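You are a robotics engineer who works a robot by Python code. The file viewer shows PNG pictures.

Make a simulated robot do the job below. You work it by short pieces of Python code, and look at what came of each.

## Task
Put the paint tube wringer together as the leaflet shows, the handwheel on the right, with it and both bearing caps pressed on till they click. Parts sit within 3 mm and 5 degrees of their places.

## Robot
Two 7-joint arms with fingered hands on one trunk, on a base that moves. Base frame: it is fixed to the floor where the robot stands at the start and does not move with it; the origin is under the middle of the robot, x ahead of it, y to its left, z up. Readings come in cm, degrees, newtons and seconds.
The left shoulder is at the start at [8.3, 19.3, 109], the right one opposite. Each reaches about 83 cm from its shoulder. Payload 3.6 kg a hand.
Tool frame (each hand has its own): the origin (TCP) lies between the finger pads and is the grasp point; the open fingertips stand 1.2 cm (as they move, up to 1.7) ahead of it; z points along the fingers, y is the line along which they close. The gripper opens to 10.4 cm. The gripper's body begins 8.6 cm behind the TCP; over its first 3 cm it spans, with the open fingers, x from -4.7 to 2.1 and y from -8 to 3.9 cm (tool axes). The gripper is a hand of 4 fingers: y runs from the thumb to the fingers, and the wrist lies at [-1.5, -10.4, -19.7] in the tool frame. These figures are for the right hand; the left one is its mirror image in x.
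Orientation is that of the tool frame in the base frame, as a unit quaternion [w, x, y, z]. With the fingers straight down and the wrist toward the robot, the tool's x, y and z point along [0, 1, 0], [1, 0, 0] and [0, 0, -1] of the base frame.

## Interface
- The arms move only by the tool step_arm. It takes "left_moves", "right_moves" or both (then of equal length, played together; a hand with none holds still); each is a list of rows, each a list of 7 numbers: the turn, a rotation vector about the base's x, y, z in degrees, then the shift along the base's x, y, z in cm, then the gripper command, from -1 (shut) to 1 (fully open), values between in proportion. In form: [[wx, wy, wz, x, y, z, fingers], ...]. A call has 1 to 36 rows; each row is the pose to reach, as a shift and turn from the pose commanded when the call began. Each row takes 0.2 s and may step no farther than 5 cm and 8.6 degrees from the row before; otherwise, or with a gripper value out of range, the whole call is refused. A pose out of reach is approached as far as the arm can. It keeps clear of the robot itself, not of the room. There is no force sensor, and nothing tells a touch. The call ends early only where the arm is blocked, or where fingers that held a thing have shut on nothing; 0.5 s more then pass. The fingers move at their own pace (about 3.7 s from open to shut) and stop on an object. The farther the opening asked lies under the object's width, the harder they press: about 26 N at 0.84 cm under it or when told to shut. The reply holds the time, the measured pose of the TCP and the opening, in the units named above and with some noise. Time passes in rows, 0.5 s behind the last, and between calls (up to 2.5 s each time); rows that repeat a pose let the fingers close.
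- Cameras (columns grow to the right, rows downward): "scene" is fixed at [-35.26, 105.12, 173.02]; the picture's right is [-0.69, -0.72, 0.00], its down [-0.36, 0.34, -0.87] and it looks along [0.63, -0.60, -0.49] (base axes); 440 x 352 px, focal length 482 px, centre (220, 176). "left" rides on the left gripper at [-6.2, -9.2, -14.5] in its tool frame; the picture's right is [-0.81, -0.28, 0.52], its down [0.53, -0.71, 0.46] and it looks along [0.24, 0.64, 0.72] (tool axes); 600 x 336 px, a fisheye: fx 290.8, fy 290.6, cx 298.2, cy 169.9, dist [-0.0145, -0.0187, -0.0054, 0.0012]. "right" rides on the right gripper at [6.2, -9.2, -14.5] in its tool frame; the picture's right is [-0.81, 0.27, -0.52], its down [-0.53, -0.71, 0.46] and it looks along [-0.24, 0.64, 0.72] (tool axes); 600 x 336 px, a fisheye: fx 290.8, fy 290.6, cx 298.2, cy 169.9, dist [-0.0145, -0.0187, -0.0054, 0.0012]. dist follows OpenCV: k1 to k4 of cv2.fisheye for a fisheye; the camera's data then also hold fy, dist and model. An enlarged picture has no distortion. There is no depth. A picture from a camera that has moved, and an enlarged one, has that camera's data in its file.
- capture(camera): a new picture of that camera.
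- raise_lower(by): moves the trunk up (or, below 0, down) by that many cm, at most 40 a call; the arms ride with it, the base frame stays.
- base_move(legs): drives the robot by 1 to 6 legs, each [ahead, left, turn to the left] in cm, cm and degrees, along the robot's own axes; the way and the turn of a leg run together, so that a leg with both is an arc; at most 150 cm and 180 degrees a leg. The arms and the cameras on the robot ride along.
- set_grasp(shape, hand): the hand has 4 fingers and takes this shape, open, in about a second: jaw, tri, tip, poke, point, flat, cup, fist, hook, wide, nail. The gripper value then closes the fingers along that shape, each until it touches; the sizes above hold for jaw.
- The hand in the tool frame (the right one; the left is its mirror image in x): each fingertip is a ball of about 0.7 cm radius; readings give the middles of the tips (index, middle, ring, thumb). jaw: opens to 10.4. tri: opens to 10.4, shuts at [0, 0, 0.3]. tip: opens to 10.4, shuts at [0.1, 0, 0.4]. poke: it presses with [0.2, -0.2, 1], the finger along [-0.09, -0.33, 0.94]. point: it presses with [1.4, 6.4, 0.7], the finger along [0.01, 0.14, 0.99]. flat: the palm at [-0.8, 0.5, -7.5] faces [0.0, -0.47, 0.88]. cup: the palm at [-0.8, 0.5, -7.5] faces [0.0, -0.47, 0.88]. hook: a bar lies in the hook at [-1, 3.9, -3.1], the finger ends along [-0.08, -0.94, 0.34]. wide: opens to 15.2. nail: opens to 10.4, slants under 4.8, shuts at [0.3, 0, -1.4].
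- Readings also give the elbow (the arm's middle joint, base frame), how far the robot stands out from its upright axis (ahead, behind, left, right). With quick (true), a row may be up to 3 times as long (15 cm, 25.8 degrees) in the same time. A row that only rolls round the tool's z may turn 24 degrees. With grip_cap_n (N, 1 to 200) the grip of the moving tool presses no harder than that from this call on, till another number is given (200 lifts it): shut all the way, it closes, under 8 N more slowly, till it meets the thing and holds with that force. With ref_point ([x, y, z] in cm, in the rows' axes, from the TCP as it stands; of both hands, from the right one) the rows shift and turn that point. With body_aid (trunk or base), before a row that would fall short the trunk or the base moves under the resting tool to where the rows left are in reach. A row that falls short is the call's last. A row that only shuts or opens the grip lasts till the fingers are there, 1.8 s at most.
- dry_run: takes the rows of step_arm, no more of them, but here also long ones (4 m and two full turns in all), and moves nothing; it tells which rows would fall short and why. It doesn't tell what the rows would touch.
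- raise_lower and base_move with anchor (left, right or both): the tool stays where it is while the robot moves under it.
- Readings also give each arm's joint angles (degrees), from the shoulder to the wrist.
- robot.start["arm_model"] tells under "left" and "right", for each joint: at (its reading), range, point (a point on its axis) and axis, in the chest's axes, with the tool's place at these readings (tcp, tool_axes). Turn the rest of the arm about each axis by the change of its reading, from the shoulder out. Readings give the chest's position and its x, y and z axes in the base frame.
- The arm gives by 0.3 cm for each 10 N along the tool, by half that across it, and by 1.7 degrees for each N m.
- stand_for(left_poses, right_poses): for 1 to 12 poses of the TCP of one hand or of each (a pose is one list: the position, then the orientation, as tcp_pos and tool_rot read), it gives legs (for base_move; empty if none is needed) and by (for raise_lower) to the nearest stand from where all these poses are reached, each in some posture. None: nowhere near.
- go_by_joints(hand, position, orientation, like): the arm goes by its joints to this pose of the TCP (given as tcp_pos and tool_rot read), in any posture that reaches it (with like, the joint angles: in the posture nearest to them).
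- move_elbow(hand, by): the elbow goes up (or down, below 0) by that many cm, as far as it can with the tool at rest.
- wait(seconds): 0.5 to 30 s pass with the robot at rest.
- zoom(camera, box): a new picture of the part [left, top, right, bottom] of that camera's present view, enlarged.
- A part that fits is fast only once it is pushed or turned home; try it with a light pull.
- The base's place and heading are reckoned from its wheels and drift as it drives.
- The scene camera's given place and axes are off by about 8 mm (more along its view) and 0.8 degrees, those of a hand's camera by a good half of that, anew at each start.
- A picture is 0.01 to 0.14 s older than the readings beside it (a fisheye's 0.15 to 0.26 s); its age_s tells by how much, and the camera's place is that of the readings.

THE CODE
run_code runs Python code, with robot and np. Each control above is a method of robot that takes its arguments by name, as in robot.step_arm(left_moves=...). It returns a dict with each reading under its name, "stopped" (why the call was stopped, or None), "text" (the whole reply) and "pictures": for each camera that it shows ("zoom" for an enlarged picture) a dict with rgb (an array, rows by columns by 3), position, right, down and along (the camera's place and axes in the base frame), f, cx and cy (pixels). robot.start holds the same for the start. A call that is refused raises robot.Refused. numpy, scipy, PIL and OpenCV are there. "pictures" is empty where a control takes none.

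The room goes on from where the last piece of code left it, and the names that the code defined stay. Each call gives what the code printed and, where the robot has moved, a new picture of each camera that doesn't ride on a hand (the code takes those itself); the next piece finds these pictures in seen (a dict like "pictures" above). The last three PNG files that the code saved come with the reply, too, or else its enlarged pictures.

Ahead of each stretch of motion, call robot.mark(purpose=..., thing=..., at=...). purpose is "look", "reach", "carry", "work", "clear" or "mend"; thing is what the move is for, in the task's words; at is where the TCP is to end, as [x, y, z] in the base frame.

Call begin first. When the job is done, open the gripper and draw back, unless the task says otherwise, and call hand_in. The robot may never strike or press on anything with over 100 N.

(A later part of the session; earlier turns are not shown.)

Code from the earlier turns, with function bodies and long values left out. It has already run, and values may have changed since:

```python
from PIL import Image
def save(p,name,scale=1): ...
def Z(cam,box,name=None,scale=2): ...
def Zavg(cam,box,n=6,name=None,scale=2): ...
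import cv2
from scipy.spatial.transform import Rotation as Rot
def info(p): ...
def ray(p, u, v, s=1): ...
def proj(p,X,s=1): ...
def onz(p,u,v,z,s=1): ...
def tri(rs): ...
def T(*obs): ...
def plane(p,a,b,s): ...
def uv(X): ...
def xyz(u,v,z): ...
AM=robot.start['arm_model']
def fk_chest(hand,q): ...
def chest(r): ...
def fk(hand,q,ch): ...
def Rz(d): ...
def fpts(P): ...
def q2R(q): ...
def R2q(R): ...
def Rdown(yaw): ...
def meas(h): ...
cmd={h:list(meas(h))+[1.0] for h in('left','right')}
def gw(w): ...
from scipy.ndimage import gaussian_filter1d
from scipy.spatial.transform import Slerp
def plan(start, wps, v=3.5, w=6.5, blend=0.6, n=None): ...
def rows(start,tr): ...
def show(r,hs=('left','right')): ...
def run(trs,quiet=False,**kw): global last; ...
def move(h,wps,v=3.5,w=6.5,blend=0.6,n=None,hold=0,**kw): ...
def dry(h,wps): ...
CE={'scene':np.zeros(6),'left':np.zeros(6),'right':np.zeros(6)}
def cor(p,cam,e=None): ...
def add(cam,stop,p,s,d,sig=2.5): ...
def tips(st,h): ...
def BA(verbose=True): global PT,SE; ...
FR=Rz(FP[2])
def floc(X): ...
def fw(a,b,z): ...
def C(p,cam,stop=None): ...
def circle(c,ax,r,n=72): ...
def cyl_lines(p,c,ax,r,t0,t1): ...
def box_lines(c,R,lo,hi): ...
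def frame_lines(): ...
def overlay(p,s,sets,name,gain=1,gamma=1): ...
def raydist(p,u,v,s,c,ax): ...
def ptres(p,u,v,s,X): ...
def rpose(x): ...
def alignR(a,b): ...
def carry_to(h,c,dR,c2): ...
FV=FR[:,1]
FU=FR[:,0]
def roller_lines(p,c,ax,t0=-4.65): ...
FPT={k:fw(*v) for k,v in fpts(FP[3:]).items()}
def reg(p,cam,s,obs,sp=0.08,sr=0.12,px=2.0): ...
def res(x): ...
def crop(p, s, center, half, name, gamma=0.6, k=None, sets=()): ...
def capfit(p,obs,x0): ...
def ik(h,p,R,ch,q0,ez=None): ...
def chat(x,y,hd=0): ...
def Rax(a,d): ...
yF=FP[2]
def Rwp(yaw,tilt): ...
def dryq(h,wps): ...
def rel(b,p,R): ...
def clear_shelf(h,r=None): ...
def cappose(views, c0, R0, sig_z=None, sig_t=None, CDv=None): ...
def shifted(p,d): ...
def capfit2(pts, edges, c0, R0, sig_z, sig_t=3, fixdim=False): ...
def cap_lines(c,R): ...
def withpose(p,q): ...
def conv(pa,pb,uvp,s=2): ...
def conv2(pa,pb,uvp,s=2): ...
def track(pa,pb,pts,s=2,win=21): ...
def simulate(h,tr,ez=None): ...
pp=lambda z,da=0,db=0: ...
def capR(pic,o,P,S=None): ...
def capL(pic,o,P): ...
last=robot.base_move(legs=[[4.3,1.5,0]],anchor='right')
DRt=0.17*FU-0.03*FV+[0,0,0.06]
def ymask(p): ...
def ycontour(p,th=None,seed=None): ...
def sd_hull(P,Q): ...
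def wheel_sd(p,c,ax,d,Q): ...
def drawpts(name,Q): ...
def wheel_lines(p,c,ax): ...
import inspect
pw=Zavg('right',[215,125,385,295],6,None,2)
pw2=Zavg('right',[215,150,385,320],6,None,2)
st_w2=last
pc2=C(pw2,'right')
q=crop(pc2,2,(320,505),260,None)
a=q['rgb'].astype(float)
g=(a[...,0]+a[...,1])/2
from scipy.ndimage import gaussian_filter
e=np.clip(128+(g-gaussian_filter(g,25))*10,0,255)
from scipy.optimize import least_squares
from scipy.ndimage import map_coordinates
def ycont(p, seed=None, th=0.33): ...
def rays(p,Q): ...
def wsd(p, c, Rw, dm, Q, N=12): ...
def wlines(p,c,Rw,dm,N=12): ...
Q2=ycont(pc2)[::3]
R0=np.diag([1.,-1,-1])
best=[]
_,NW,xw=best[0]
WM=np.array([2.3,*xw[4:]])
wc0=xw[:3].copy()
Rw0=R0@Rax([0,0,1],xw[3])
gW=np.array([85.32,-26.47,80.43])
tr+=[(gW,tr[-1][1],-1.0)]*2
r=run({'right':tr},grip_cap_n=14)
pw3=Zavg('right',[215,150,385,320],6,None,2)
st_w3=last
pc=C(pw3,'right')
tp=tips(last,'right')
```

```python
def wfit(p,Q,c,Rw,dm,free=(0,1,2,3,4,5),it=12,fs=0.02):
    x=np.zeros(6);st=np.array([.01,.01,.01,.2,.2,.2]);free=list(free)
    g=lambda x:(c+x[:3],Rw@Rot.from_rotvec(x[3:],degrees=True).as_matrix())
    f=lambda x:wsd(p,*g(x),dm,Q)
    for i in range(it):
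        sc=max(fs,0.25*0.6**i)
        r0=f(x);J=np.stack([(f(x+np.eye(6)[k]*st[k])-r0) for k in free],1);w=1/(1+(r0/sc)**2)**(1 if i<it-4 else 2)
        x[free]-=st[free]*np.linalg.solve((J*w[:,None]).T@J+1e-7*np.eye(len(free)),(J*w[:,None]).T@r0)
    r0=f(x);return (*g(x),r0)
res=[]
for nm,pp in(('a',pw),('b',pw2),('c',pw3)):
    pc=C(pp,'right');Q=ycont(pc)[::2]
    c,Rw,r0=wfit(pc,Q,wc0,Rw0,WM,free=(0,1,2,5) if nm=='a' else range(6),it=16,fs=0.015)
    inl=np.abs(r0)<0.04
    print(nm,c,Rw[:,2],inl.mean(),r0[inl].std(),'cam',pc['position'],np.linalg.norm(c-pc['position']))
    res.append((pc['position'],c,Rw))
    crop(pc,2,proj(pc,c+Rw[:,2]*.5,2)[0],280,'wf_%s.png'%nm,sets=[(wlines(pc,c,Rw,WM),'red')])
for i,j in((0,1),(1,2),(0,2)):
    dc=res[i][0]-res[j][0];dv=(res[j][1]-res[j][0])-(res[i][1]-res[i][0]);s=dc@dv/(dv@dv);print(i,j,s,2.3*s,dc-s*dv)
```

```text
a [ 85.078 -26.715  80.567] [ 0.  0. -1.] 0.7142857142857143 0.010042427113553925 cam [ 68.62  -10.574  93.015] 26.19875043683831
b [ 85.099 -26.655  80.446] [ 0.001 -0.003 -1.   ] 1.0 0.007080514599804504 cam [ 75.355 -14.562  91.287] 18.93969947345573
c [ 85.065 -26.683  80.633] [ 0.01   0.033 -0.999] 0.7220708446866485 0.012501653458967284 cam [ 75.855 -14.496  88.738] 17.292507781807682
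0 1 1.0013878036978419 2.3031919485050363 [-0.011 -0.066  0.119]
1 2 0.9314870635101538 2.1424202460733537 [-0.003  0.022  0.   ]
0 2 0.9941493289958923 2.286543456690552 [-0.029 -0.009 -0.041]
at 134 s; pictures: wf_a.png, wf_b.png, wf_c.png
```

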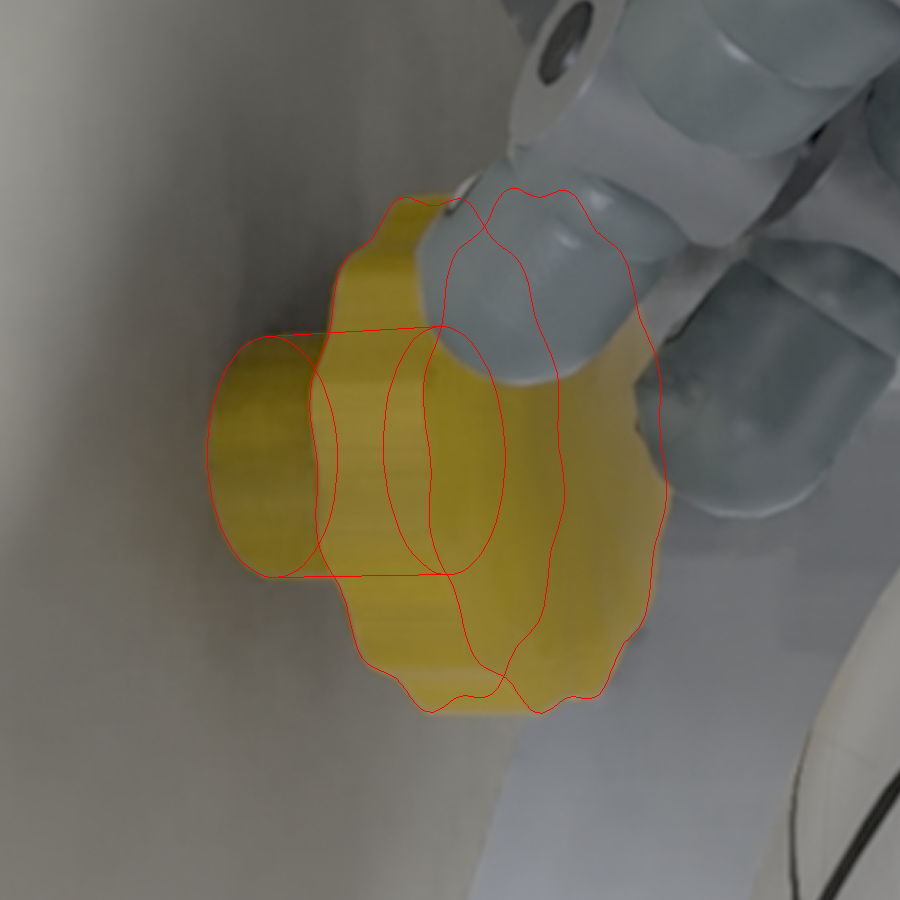

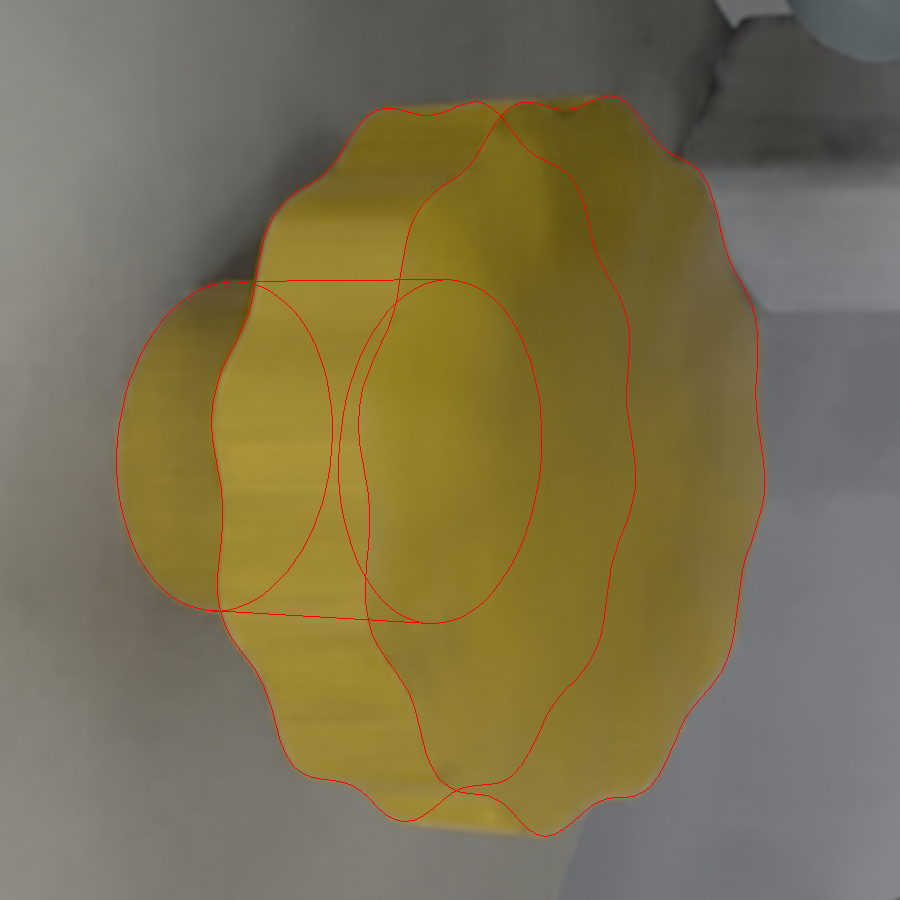

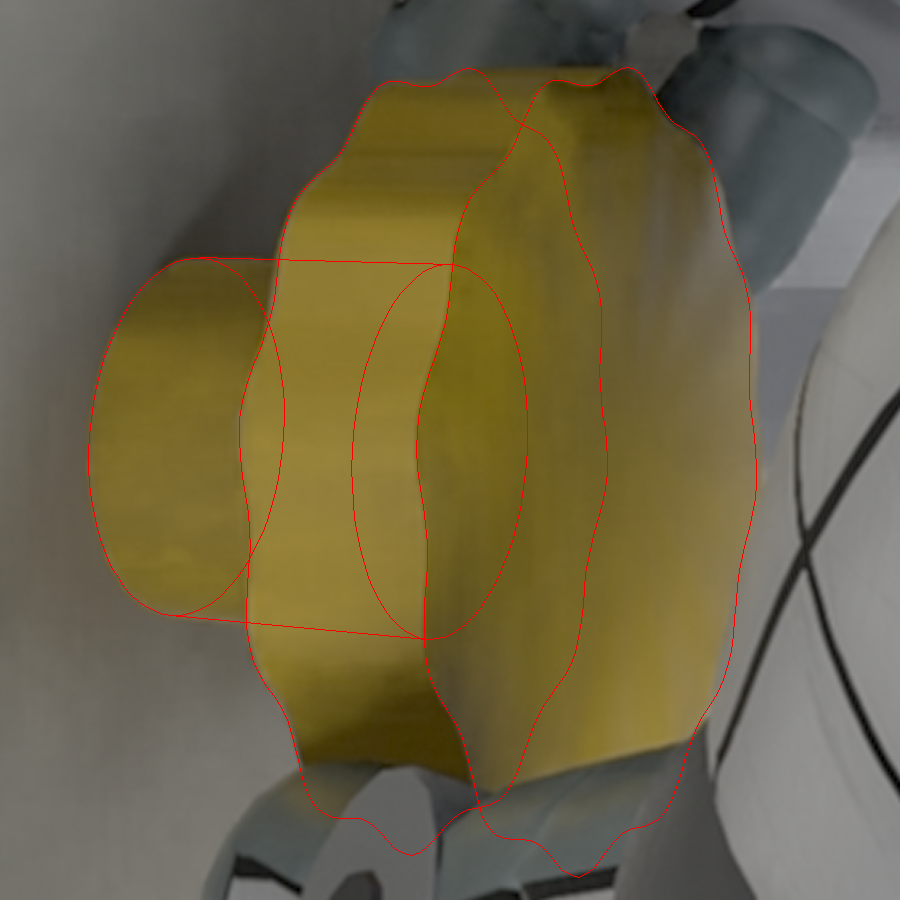

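```python
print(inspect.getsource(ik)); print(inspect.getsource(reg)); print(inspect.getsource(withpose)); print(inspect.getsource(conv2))
CAMT=dict(position=np.array([6.2,-9.2,-14.5]))
def toolpose(p,h='right'):
    # tool pose that belongs to a (raw) hand picture
    A=np.stack([p['right'],p['down'],p['along']],1);u_,_,v_=np.linalg.svd(A);A=u_@v_
    R=A@BOXA.T;return p['position']-R@BOXP,R
pm,Rm=meas('right')
BX=[215,150,385,320]
As=[];Ps=[]
for pp,st in((pw2,st_w2),(pw3,st_w3)):
    R_=q2R(st['right_tool_rot']);As.append(R_.T@np.stack([pp['right'],pp['down'],pp['along']],1));Ps.append(R_.T@(pp['position']-st['right_tcp_pos']))
print(Ps,As)
pw4=Zavg('right',BX,6,None,2);pc=C(pw4,'right');Q=ycont(pc)[::2]
c,Rw,r0=wfit(pc,Q,res[2][1],res[2][2],WM,it=14,fs=0.015)
print(c,Rw[:,2],(np.abs(r0)<.04).mean())
r=robot.capture(camera='right');print(r['right_gripper_width'],r['right_fingertips'],r['right_tcp_pos'],pw4['position']-pw3['position'])
wct=Rm.T@(c-pm);Rwt=Rm.T@Rw;print(wct,Rwt[:,2])
```

```text
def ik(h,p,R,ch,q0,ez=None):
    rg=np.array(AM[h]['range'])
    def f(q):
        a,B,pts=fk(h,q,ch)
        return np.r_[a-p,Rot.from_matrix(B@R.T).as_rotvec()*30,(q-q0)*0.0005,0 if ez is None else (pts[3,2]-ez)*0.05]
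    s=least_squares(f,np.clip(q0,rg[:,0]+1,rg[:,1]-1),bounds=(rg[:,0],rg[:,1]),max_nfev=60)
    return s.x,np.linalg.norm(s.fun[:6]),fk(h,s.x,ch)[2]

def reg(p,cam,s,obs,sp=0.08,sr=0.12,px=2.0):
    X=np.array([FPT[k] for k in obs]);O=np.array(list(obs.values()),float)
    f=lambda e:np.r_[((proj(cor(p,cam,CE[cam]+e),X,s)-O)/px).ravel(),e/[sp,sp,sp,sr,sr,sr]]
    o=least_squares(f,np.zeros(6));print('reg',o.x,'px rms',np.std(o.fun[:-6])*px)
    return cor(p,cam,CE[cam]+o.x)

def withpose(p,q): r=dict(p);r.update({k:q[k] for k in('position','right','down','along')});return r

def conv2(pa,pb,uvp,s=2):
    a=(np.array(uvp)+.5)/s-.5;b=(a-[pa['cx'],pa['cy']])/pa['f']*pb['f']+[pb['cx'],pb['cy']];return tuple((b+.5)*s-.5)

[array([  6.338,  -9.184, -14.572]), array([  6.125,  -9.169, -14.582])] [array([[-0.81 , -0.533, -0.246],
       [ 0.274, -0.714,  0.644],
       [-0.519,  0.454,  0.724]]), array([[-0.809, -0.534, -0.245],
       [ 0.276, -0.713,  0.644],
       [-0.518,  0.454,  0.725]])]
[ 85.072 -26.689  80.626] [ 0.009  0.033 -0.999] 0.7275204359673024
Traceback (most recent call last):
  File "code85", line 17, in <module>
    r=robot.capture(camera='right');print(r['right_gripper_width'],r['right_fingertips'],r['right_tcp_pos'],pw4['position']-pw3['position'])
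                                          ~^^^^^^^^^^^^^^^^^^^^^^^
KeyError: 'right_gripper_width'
at 134 s; pictures: 635_zoom.png, 636_zoom.png, 637_zoom.png
```

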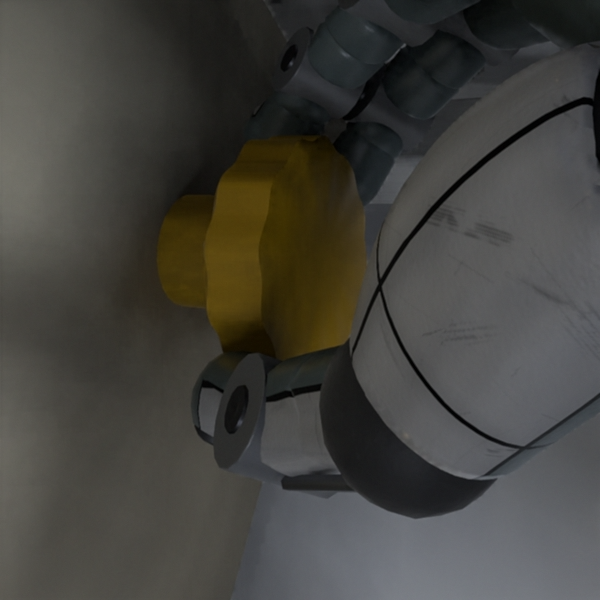

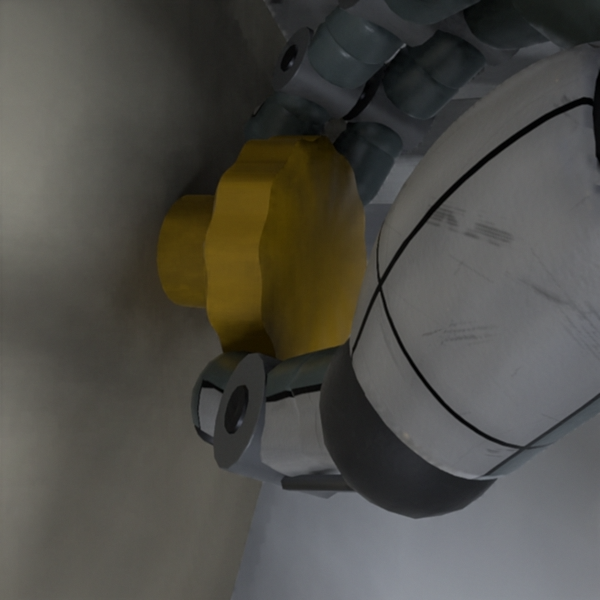

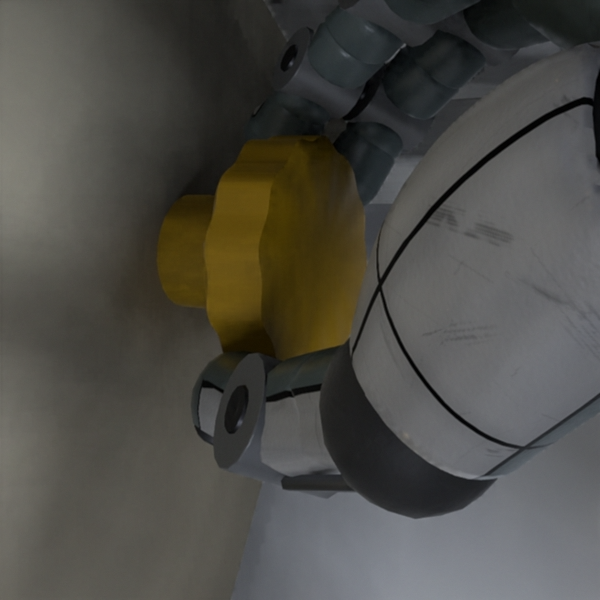

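```python
BOXA=np.mean(As,0);u_,_,v_=np.linalg.svd(BOXA);BOXA=u_@v_;BOXP=np.array([6.22,-9.19,-14.55])
pm,Rm=toolpose(pw4)
wct=Rm.T@(c-pm);Rwt=Rm.T@Rw;print('wheel in tool',wct,Rwt[:,2])
PHI=22
Rn=Rax(FV,PHI)@Rax(FU,90)@Rwp(yF,34)
RP=alignR(Rn@Rwt[:,2],FV)@Rn
def tcp_for(a,b,h,R=None):
    R=RP if R is None else R
    return fw(a,b,h)-R@wct
sl=Slerp([0,1],Rot.from_matrix([cmd['right'][1],RP]));Rs_=lambda t:sl(t).as_matrix()
print('angle',np.degrees(Rot.from_matrix(RP@cmd['right'][1].T).magnitude()))
wpsW=[(cmd['right'][0]+[-0.8,0.5,3.0],None,None),(xyz(73,-28,84.8),Rs_(0.03),None),(xyz(67,-10,87.5),Rs_(0.25),None),(xyz(66.5,16,89.5),Rs_(0.65),None),(tcp_for(2.5,-17,10),RP,None),(tcp_for(0,-11.6,6.6)+DRt,RP,None)]
trW=plan(cmd['right'],wpsW,v=3.8,w=6.5,blend=0.8)
print(len(trW))
q=np.array(last['right_joint angles']);ch=chest(last)
print(AM['right']['range'])
for i,(p_,R_,g_) in enumerate(trW):
    q,e,pts=ik('right',p_,R_,ch,q)
    if i%2==0 or i==len(trW)-1: print(i,uv(p_).round(1),q.round(0),round(e,2),'wrist',uv(pts[5]).round(0),'elb',uv(pts[3]).round(0),'d',np.linalg.norm(pts[5]-pts[1]).round(1))
print(robot.dry_run(right_moves=rows(cmd['right'],trW))['text'][:1500])
```

```text
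wheel in tool [-0.183 -0.116 -0.172] [0.585 0.008 0.811]
angle 90.03620008824586
27
[[-66.0, 170.0], [-23.0, 147.0], [-147.0, 147.0], [2.0, 144.0], [-164.0, 164.0], [-115.0, 115.0], [-172.0, 172.0]]
0 [ 81.4 -36.   80.9] [ 121.   54. -111.   55. -121.   35. -168.] 0.0 wrist [ 71. -26.  98.] elb [ 45. -20. 107.] d 55.9
2 [ 78.3 -33.2  83.7] [ 126.   62. -110.   74. -129.   44. -160.] 0.0 wrist [ 68. -23. 101.] elb [ 41. -22. 109.] d 51.5
4 [ 73.6 -27.9  84.8] [ 129.   71. -110.   95. -134.   54. -151.] 0.0 wrist [ 64. -19. 103.] elb [ 36. -24. 110.] d 45.0
6 [ 70.8 -21.4  85.8] [ 132.   74. -108.  107. -131.   63. -145.] 0.0 wrist [ 62. -14. 105.] elb [ 35. -24. 110.] d 40.3
8 [ 68.5 -14.5  86.8] [ 133.   73. -106.  117. -125.   69. -137.] 0.0 wrist [ 60.  -9. 107.] elb [ 35. -24. 110.] d 36.6
10 [67.  -7.4 87.7] [ 134.   70. -104.  122. -119.   72. -127.] 0.0 wrist [ 59.  -5. 108.] elb [ 37. -23. 111.] d 34.1
12 [66.8 -0.1 88.3] [ 133.   64. -101.  124. -112.   71. -116.] 0.0 wrist [ 59.  -1. 109.] elb [ 40. -22. 111.] d 33.4
14 [66.7  7.2 88.8] [ 131.   57.  -98.  124. -108.   68. -106.] 0.0 wrist [ 60.   3. 110.] elb [ 43. -21. 111.] d 33.2
16 [66.3 14.5 89.3] [ 128.   51.  -96.  124. -107.   64.  -94.] 0.0 wrist [ 60.   7. 109.] elb [ 46. -19. 111.] d 33.2
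18 [64.7 21.6 89.1] [ 124.   45.  -94.  127. -111.   60.  -81.] 0.0 wrist [ 59.  11. 108.] elb [ 49. -16. 109.] d 32.2
20 [62.4 28.6 88.7] [ 118.   37.  -92.  129. -121.   57.  -66.] 0.0 wrist [ 57.  15. 106.] elb [ 51. -13. 107.] d 31.2
22 [60.1 35.5 88.2] [ 110.   28.  -90.  129. -133.   57.  -52.] 0.0 wrist [ 54.  20. 103.] elb [ 53.  -9. 102.] d 31.3
24 [57.7 41.9 86.1] [ 102.   18.  -91.  125. -146.   59.  -44.] 0.0 wrist [ 52.  25. 100.] elb [54. -4. 98.] d 32.8
26 [56.7 44.3 84.7] [  99.   13.  -93.  123. -150.   61.  -42.] 0.0 wrist [51. 27. 98.] elb [55. -1. 96.] d 33.9
every row is in reach
right fingertips at the last pose, as now bent (base frame): [[53.4, 51.7, 84.3], [52.9, 50.6, 82.9], [51.8, 44.1, 86.4], [48.4, 50.4, 85.6]]
at 134 s; pictures: scene
```

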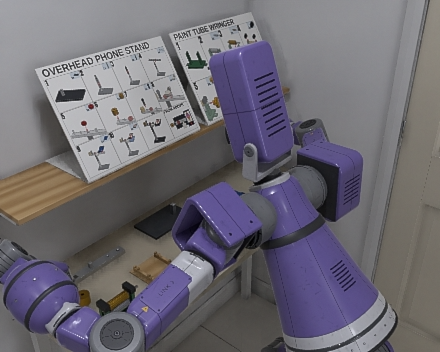

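```python
wpsW=[(cmd['right'][0]+[-0.6,0.4,3.0],None,None),(xyz(73,-28,84.8),Rs_(0.03),None),(xyz(65.5,-10,87),Rs_(0.25),None),(xyz(64.5,16,88.5),Rs_(0.65),None),(tcp_for(2.5,-16.5,10),RP,None),(tcp_for(0,-10.6,6.15)+DRt,RP,None)]
trW=plan(cmd['right'],wpsW,v=3.6,w=6.5,blend=0.7)
q=np.array(last['right_joint angles']);mn=99
for i,(p_,R_,g_) in enumerate(trW):
    q,e,pts=ik('right',p_,R_,ch,q);l2=dict(last);l2['right_joint angles']=q;mn=min(mn,clear_shelf('right',l2).min())
print('min shelf clearance',mn,[uv(t[0]).round(1) for t in trW[:3]])
t=robot.dry_run(right_moves=rows(cmd['right'],trW))['text'];print(t[:100])
assert 'every row is in reach' in t and mn>2.5
robot.mark(purpose='carry',thing='handwheel',at=(tcp_for(0,-7.65,6.05)).round(2).tolist())
r=run({'right':trW+[trW[-1]]})
st_i1=last
pi1=Zavg('right',[150,130,370,350],6,None,2)
pi1b=Zavg('right',BX,6,None,2)
pc=C(pi1,'right');pm,Rm=toolpose(pi1b)
overlay(pc,2,[(wlines(pc,pm+Rm@wct,Rm@Rwt,WM),'red'),(frame_lines(),'cyan'),(roller_lines(pc,fw(0,0,6.03),FV,-6.95),'lime')],'i1.png',gamma=0.7)
ps1=Zavg('scene',[85,252,168,320],6,'s1.png',2)
```

```text
min shelf clearance 3.6 [array([ 81.4, -36. ,  81. ]), array([ 80.7, -35.3,  82.5]), array([ 78.6, -33.4,  83.7])]
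every row is in reach
right fingertips at the last pose, as now bent (base frame): [[53.2, 52.7, 83.
t 139.6 stopped: None chest [24.46, 28.59, 110.01] base [17.88, 28.6, -0.2]
right tcp [51.07 51.64 84.16] uv [56.746 45.329 84.16 ] err [ 0.005  0.036 -0.122] rerr [ 0.25   0.031 -0.13 ] w 3.61
  q [101.7, 11.2, -95.7, 121.6, -150.8, 59.6, -37.9] elbow uv [54.942 -0.715 97.17 ] tips [[0.98, 2.34, 0.4], [-0.95, 2.52, 0.43], [-2.49, -0.43, -6.57], [-0.12, -2.78, 0.27]]
Traceback (most recent call last):
  File "code87", line 13, in <module>
    pi1=Zavg('right',[150,130,370,350],6,None,2)
  File "code3", line 7, in Zavg
    ps=[Z(cam,box) for i in range(n)]
        ~^^^^^^^^^
  File "code3", line 3, in Z
    p=robot.zoom(camera=cam,box=[float(b) for b in box])['pictures']['zoom']
      ~~~~~~~~~~^^^^^^^^^^^^^^^^^^^^^^^^^^^^^^^^^^^^^^^^
Refused: 350.0 is not a number from 0 to 336
at 140 s; pictures: scene
```

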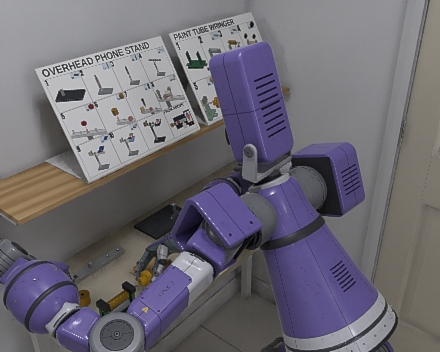

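```python
BXW=[130,96,370,336]
pi1=Zavg('right',BXW,6,None,2)
pi1b=Zavg('right',BX,6,None,2)
pc=C(pi1,'right');pm,Rm=toolpose(pi1b)
overlay(pc,2,[(wlines(pc,pm+Rm@wct,Rm@Rwt,WM),'red'),(frame_lines(),'cyan'),(roller_lines(pc,fw(0,0,6.03),FV,-6.95),'lime')],'i1.png',gamma=0.7)
overlay(pc,2,[],'i1r.png',gamma=0.6)
ps1=Zavg('scene',[90,252,168,320],8,None,2)
sc=C(ps1,'scene');overlay(sc,2.5,[(wlines(sc,pm+Rm@wct,Rm@Rwt,WM),'red'),(roller_lines(sc,fw(0,0,6.03),FV,-6.95),'lime')],'s1.png',gamma=0.7)
```

```text
at 140 s; pictures: i1.png, i1r.png, s1.png
```

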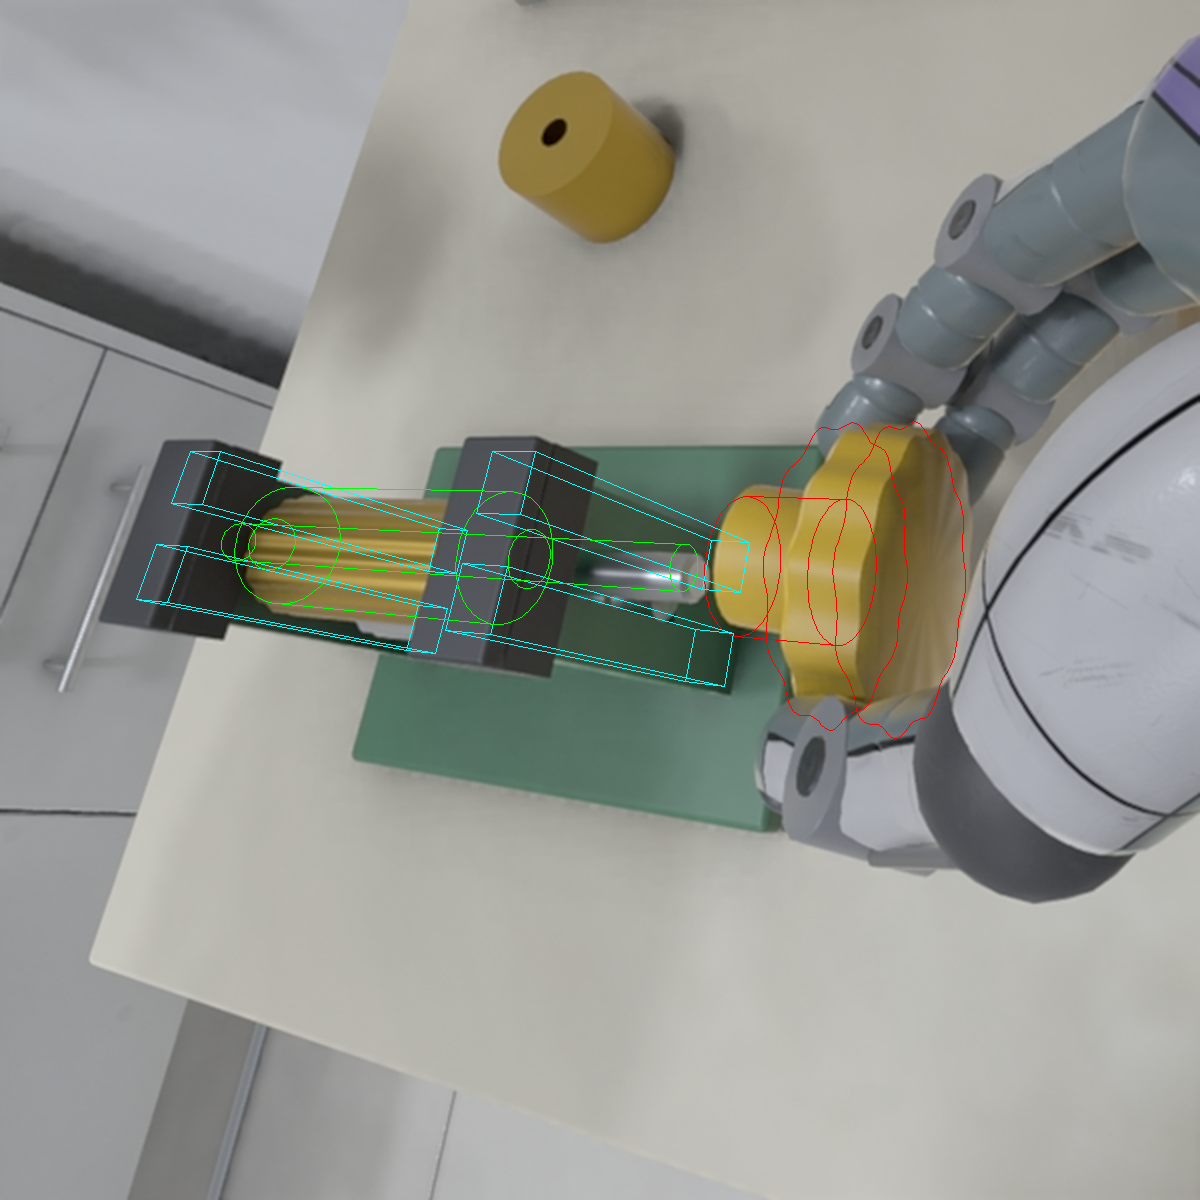

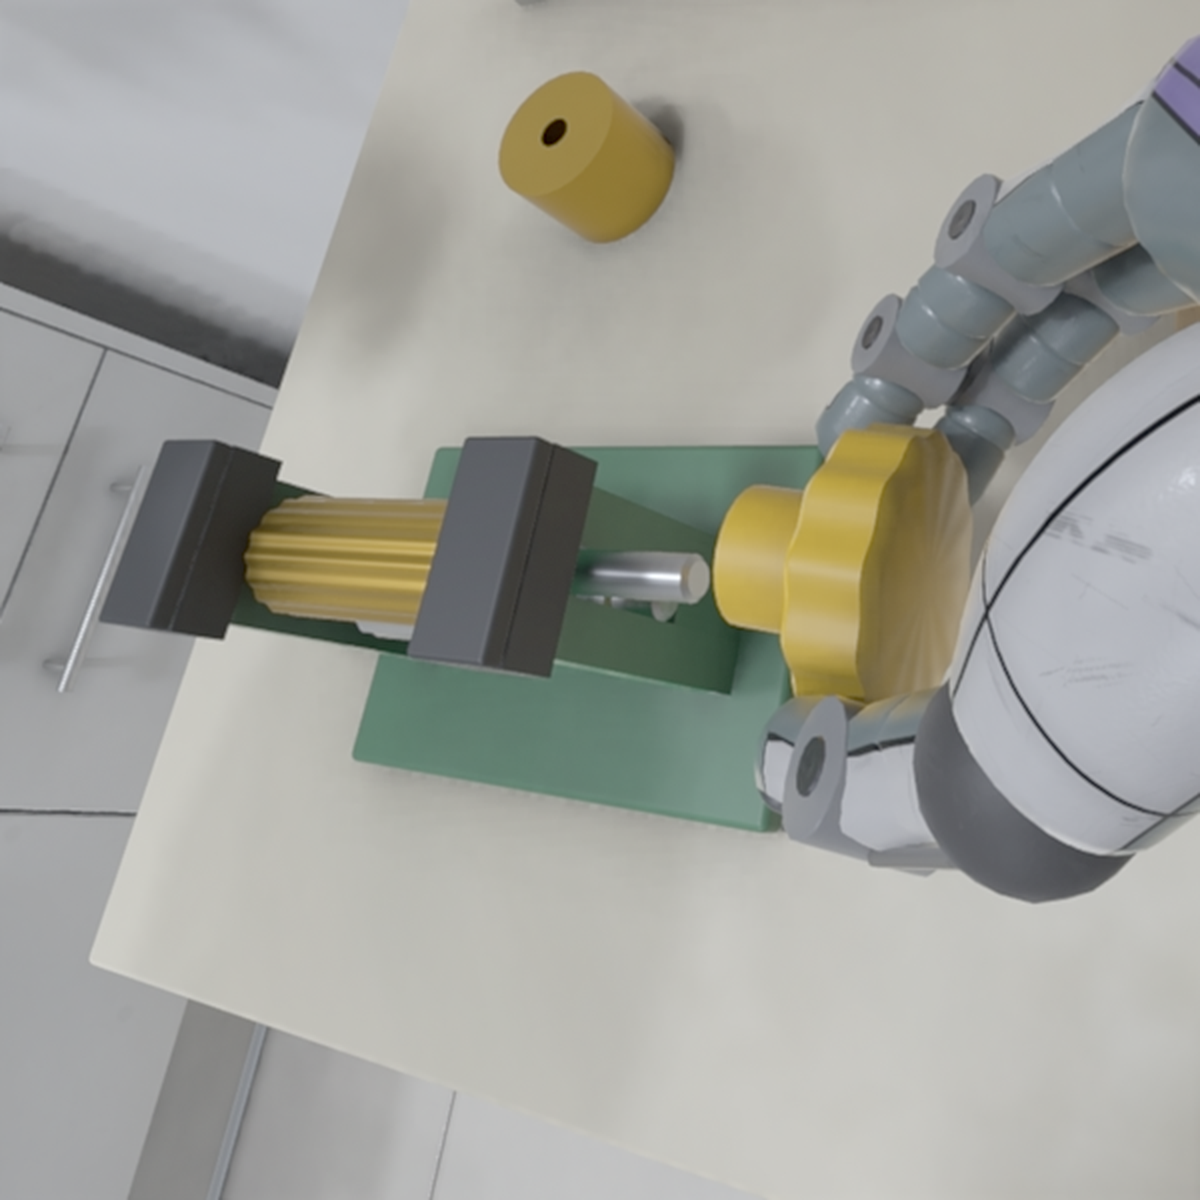

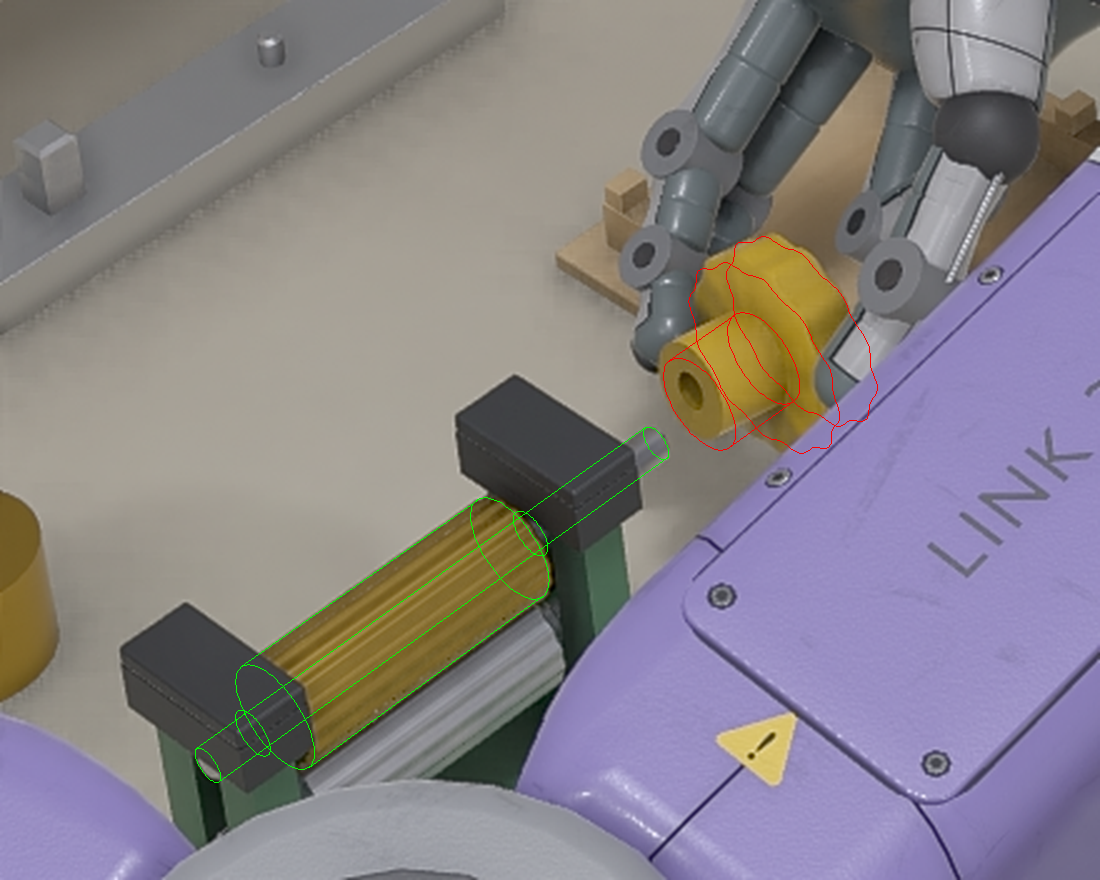

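```python
pc=C(pi1b,'right');Q=ycont(pc,seed=tuple(proj(pc,pm+Rm@wct)[0]))[::2]
c1,Rw1,r0=wfit(pc,Q,pm+Rm@wct,Rm@Rwt,WM,it=18,fs=0.015)
print(floc(c1),FR.T@Rw1[:,2],(np.abs(r0)<.04).mean(),'hub end',floc(c1+Rw1[:,2]*WM[4]),'tool',Rm.T@(c1-pm),Rm.T@Rw1[:,2])
crop(pc,2,proj(pc,c1+Rw1[:,2]*1.5,2)[0],360,'wf_a.png',sets=[(wlines(pc,c1,Rw1,WM),'red')])
psz=Zavg('scene',[130,268,156,294],10,None,2);scz=C(psz,'scene');overlay(scz,2.5,[],'sz.png',gamma=0.7)
pcw=C(pi1,'right')
for k in FPT: 
    x=proj(pcw,FPT[k],2)[0]
    if (x>0).all() and (x<1200).all(): print(k,x.round(0),floc(FPT[k]))
phz=Zavg('right',[160,175,290,305],8,None,2);hz=C(phz,'right');overlay(hz,2,[],'hz.png',gamma=0.6)
print(psz['rgb'].shape)
```

```text
[  0.106 -10.528   5.834] [0.057 0.99  0.129] 0.5511811023622047 hub end [ 0.24  -8.216  6.135] tool [-0.398  0.054  0.014] [0.692 0.012 0.722]
L_back_top_bo [190. 452.] [1.506 4.693 7.665]
L_back_top_bi [220. 452.] [1.506 3.707 7.665]
L_back_top_fi [202. 504.] [0.425 3.707 7.665]
L_back_top_fo [172. 503.] [0.425 4.693 7.665]
L_front_top_bo [157. 545.] [-0.425  4.693  7.665]
L_front_top_bi [187. 547.] [-0.425  3.707  7.665]
L_front_top_fi [168. 603.] [-1.506  3.707  7.665]
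L_front_top_fo [137. 600.] [-1.506  4.693  7.665]
R_back_top_bi [492. 452.] [ 1.506 -3.707  7.665]
R_back_top_bo [536. 452.] [ 1.506 -4.693  7.665]
R_back_top_fo [520. 515.] [ 0.425 -4.693  7.665]
R_back_top_fi [476. 513.] [ 0.425 -3.707  7.665]
R_front_top_bi [463. 564.] [-0.425 -3.707  7.665]
R_front_top_bo [507. 567.] [-0.425 -4.693  7.665]
R_front_top_fo [490. 635.] [-1.506 -4.693  7.665]
R_front_top_fi [446. 630.] [-1.506 -3.707  7.665]
L_foot_bo [440. 529.] [1.506 4.693 0.861]
L_foot_fo [407. 650.] [-1.506  4.693  0.861]
L_foot_fi [435. 653.] [-1.506  3.707  0.861]
L_foot_bi [468. 530.] [1.506 3.707 0.861]
R_foot_bi [712. 541.] [ 1.506 -3.707  0.861]
R_foot_fi [686. 682.] [-1.506 -3.707  0.861]
R_foot_fo [725. 686.] [-1.506 -4.693  0.861]
R_foot_bo [749. 542.] [ 1.506 -4.693  0.861]
L_slot_bo [350. 551.] [0.425 4.693 3.254]
L_slot_fo [339. 587.] [-0.425  4.693  3.254]
L_slot_bi [379. 552.] [0.425 3.707 3.254]
L_slot_fi [369. 590.] [-0.425  3.707  3.254]
R_slot_bi [636. 567.] [ 0.425 -3.707  3.254]
R_slot_fi [627. 610.] [-0.425 -3.707  3.254]
R_slot_bo [676. 570.] [ 0.425 -4.693  3.254]
R_slot_fo [667. 614.] [-0.425 -4.693  3.254]
scR [846. 621.] [ 0.025 -7.22   0.657]
tabRB [902. 571.] [ 1.159 -8.163  0.305]
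tabRF [890. 688.] [-1.159 -8.188  0.266]
tabLF [337. 628.] [-1.111  8.123  0.266]
tFL [1168.  564.] [  1.535 -13.599   0.39 ]
tBL [1184.  106.] [ 11.466 -13.558   0.388]
wh [551. 121.] [12.008  2.407  2.874]
scL [361. 586.] [-0.025  7.22   0.657]
cLbi [213. 632.] [-1.894  3.415  6.763]
cLbo [162. 625.] [-1.881  5.08   6.764]
(352, 440, 3)
at 140 s; pictures: wf_a.png, sz.png, hz.png
```

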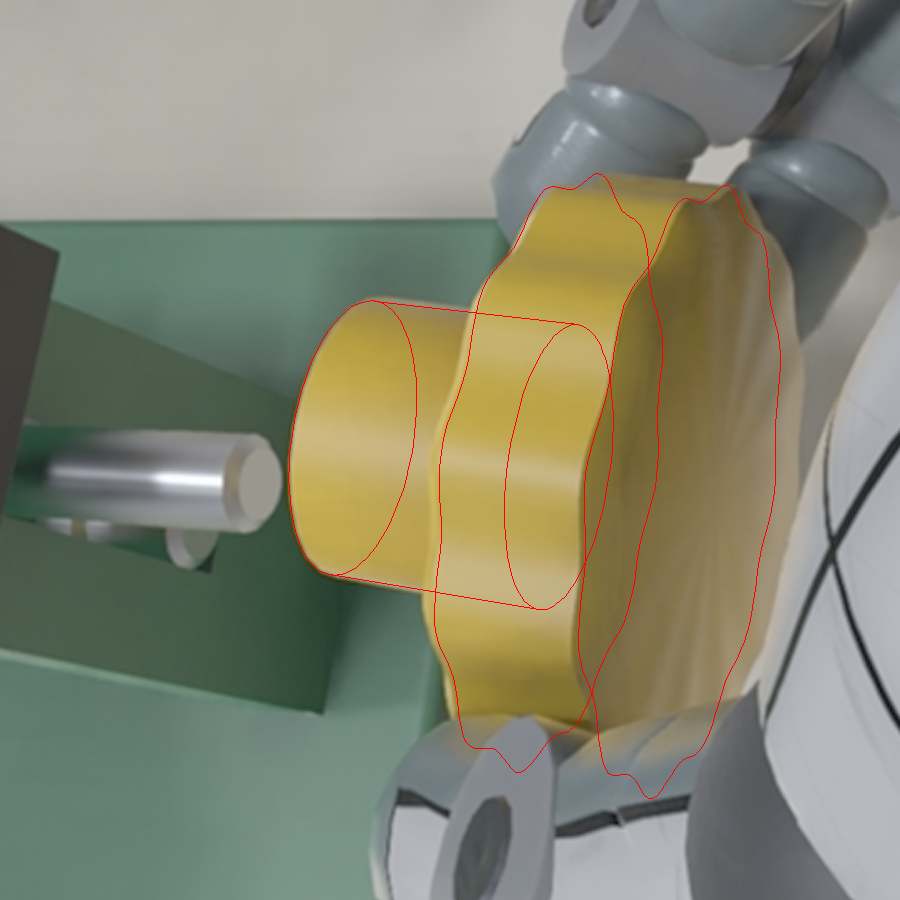

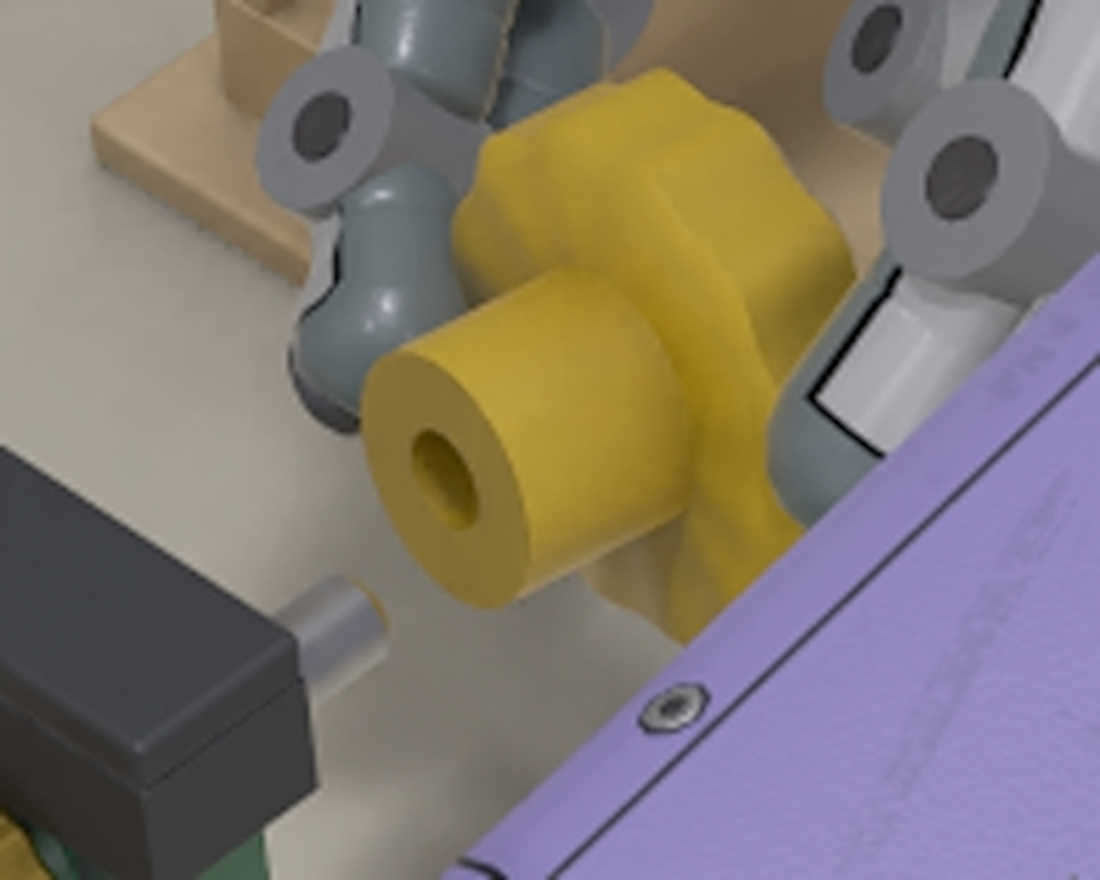

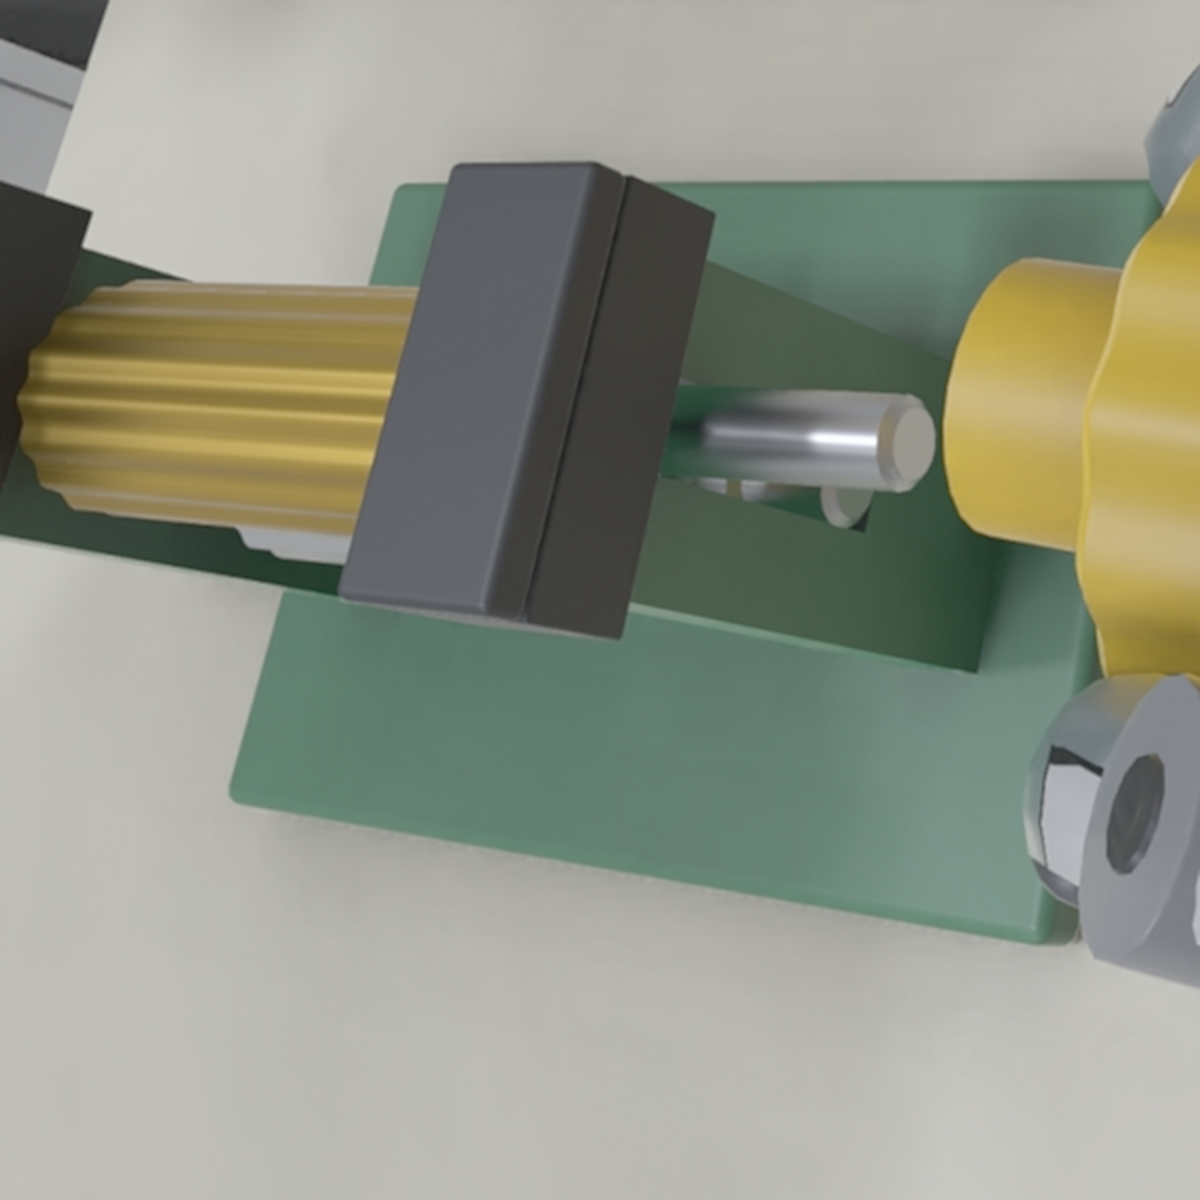

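```python
def wsdf(X,dm,N=12):
    R1,dl,r2,ht,Lh=dm;rho=np.hypot(X[...,0],X[...,1]);th=np.arctan2(X[...,1],X[...,0])
    return np.minimum(np.maximum(rho-(R1-dl*(1-np.cos(N*th))/2),np.abs(X[...,2])-ht),np.maximum(rho-r2,np.abs(X[...,2]-Lh/2)-Lh/2))
def wedges(p,c,Rw,dm,rb=0.42):
    R1,dl,r2,ht,Lh=dm;o=(p['position']-c)@Rw;P=[];T=[]
    def cur(f,t): P.append(f(t));T.append(f(t+1e-3)-f(t))
    rr=lambda t:R1-dl*(1-np.cos(12*t))/2
    for h in(-ht,ht): cur(lambda t:np.c_[rr(t)*np.cos(t),rr(t)*np.sin(t),h+0*t],np.linspace(0,2*np.pi,140,endpoint=False))
    for r_,n in((r2,90),(rb,36)): cur(lambda t:np.c_[r_*np.cos(t),r_*np.sin(t),Lh+0*t],np.linspace(0,2*np.pi,n,endpoint=False))
    a0=np.arctan2(o[1],o[0]);da=np.arccos(r2/np.hypot(o[0],o[1]))
    for a in(a0+da,a0-da): cur(lambda t:np.c_[r2*np.cos(a)+0*t,r2*np.sin(a)+0*t,t],np.linspace(ht+.1,Lh-.05,24))
    P=np.vstack(P);T=np.vstack(T);D=o-P;D/=np.linalg.norm(D,axis=1)[:,None]
    vis=wsdf(P[:,None]+np.linspace(0.03,5,120)[None,:,None]*D[:,None],dm).min(1)>-0.004
    return P[vis],T[vis]
def edge_search(p,x,n,k):
    if '_sm' not in p: p['_sm']=gaussian_filter(255*(np.asarray(p['rgb'],float)/255)**0.7,(0.9,0.9,0))
    s=np.arange(-k,k+.01,.25);Pp=x[:,None]+s[None,:,None]*n[:,None]
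    I=np.stack([map_coordinates(p['_sm'][...,j],[Pp[...,1],Pp[...,0]],order=3,prefilter=False,mode='nearest') for j in range(3)],-1)
    G=np.linalg.norm(np.gradient(I,axis=1),axis=2)*4;i=G.argmax(1)
    return s[i],(G.max(1)>2.0)&(i>0)&(i<len(s)-1)
def wfit2(views,c,Rw,dm=None,ks=(9,7,5,4,3,3)):
    dm=WM if dm is None else dm
    for k in ks:
        obs=[]
        for p,polys in views:
            P,T=wedges(p,c,Rw,dm);x=proj(p,c+P@Rw.T);t=proj(p,c+(P+T)@Rw.T)-x;t/=np.linalg.norm(t,axis=1)[:,None];n=np.c_[-t[:,1],t[:,0]]
            d,ok=edge_search(p,x,n,k)
            for pl in polys: ok&=np.array([cv2.pointPolygonTest(np.array(pl,np.float32),tuple(map(float,a)),False)<0 for a in x])
            obs.append((p,P[ok],(x+d[:,None]*n)[ok],n[ok],np.linalg.norm(c-p['position'])/p['f']))
        g=lambda z:(c+z[:3],Rw@Rot.from_rotvec(z[3:]).as_matrix())
        fl=lambda z:[((proj(p,g(z)[0]+P@g(z)[1].T)-y)*n).sum(1)*m for p,P,y,n,m in obs]
        o=least_squares(lambda z:np.concatenate(fl(z)),np.zeros(6),loss='cauchy',f_scale=0.005*k);rs=fl(o.x);c,Rw=g(o.x)
    print('n',[len(r) for r in rs],'med',[round(float(np.median(np.abs(r))),4) for r in rs],'disc',floc(c),'hub end',floc(c+Rw[:,2]*dm[4]),'tilt a,h',np.degrees((FR.T@Rw[:,2])[[0,2]]))
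    return c,Rw
def shaft_l(p,S): return cyl_lines(p,S,FV,0.385,0.1,2.0)+[circle(S,FV,0.29)]
hz.pop('_sm',None);pc.pop('_sm',None)
th_h=[np.array([(360,690),(560,690),(700,660),(740,520),(760,470),(900,470),(900,900),(360,900)])/2]
th_s=[np.array([(750,400),(860,240),(1100,200),(1100,880),(400,880),(690,620),(790,540)])/2.5]
ch_,Rh_=wfit2([(pc,th_h)],c1,Rw1)
cs_,Rs2=wfit2([(scz,th_s)],ch_,Rh_)
S0=fw(0,-6.95,6.03)
crop(pc,2,proj(pc,c1+Rw1[:,2]*1.5,2)[0],360,'wf_a.png',sets=[(wlines(pc,ch_,Rh_,WM),'red'),(shaft_l(pc,S0),'lime')])
overlay(scz,2.5,[(wlines(scz,cs_,Rs2,WM)+[circle(cs_+Rs2[:,2]*WM[4],Rs2[:,2],.42)],'red'),(shaft_l(scz,S0),'lime')],'sz.png',gamma=0.7)
```

```text
n [199] med [0.0052] disc [ -0.003 -10.825   6.265] hub end [ 0.19  -8.507  6.475] tilt a,h [4.74  5.152]
n [105] med [0.0085] disc [ -0.624 -10.505   6.87 ] hub end [-0.318 -8.192  6.974] tilt a,h [7.516 2.537]
at 140 s; pictures: wf_a.png, sz.png
```

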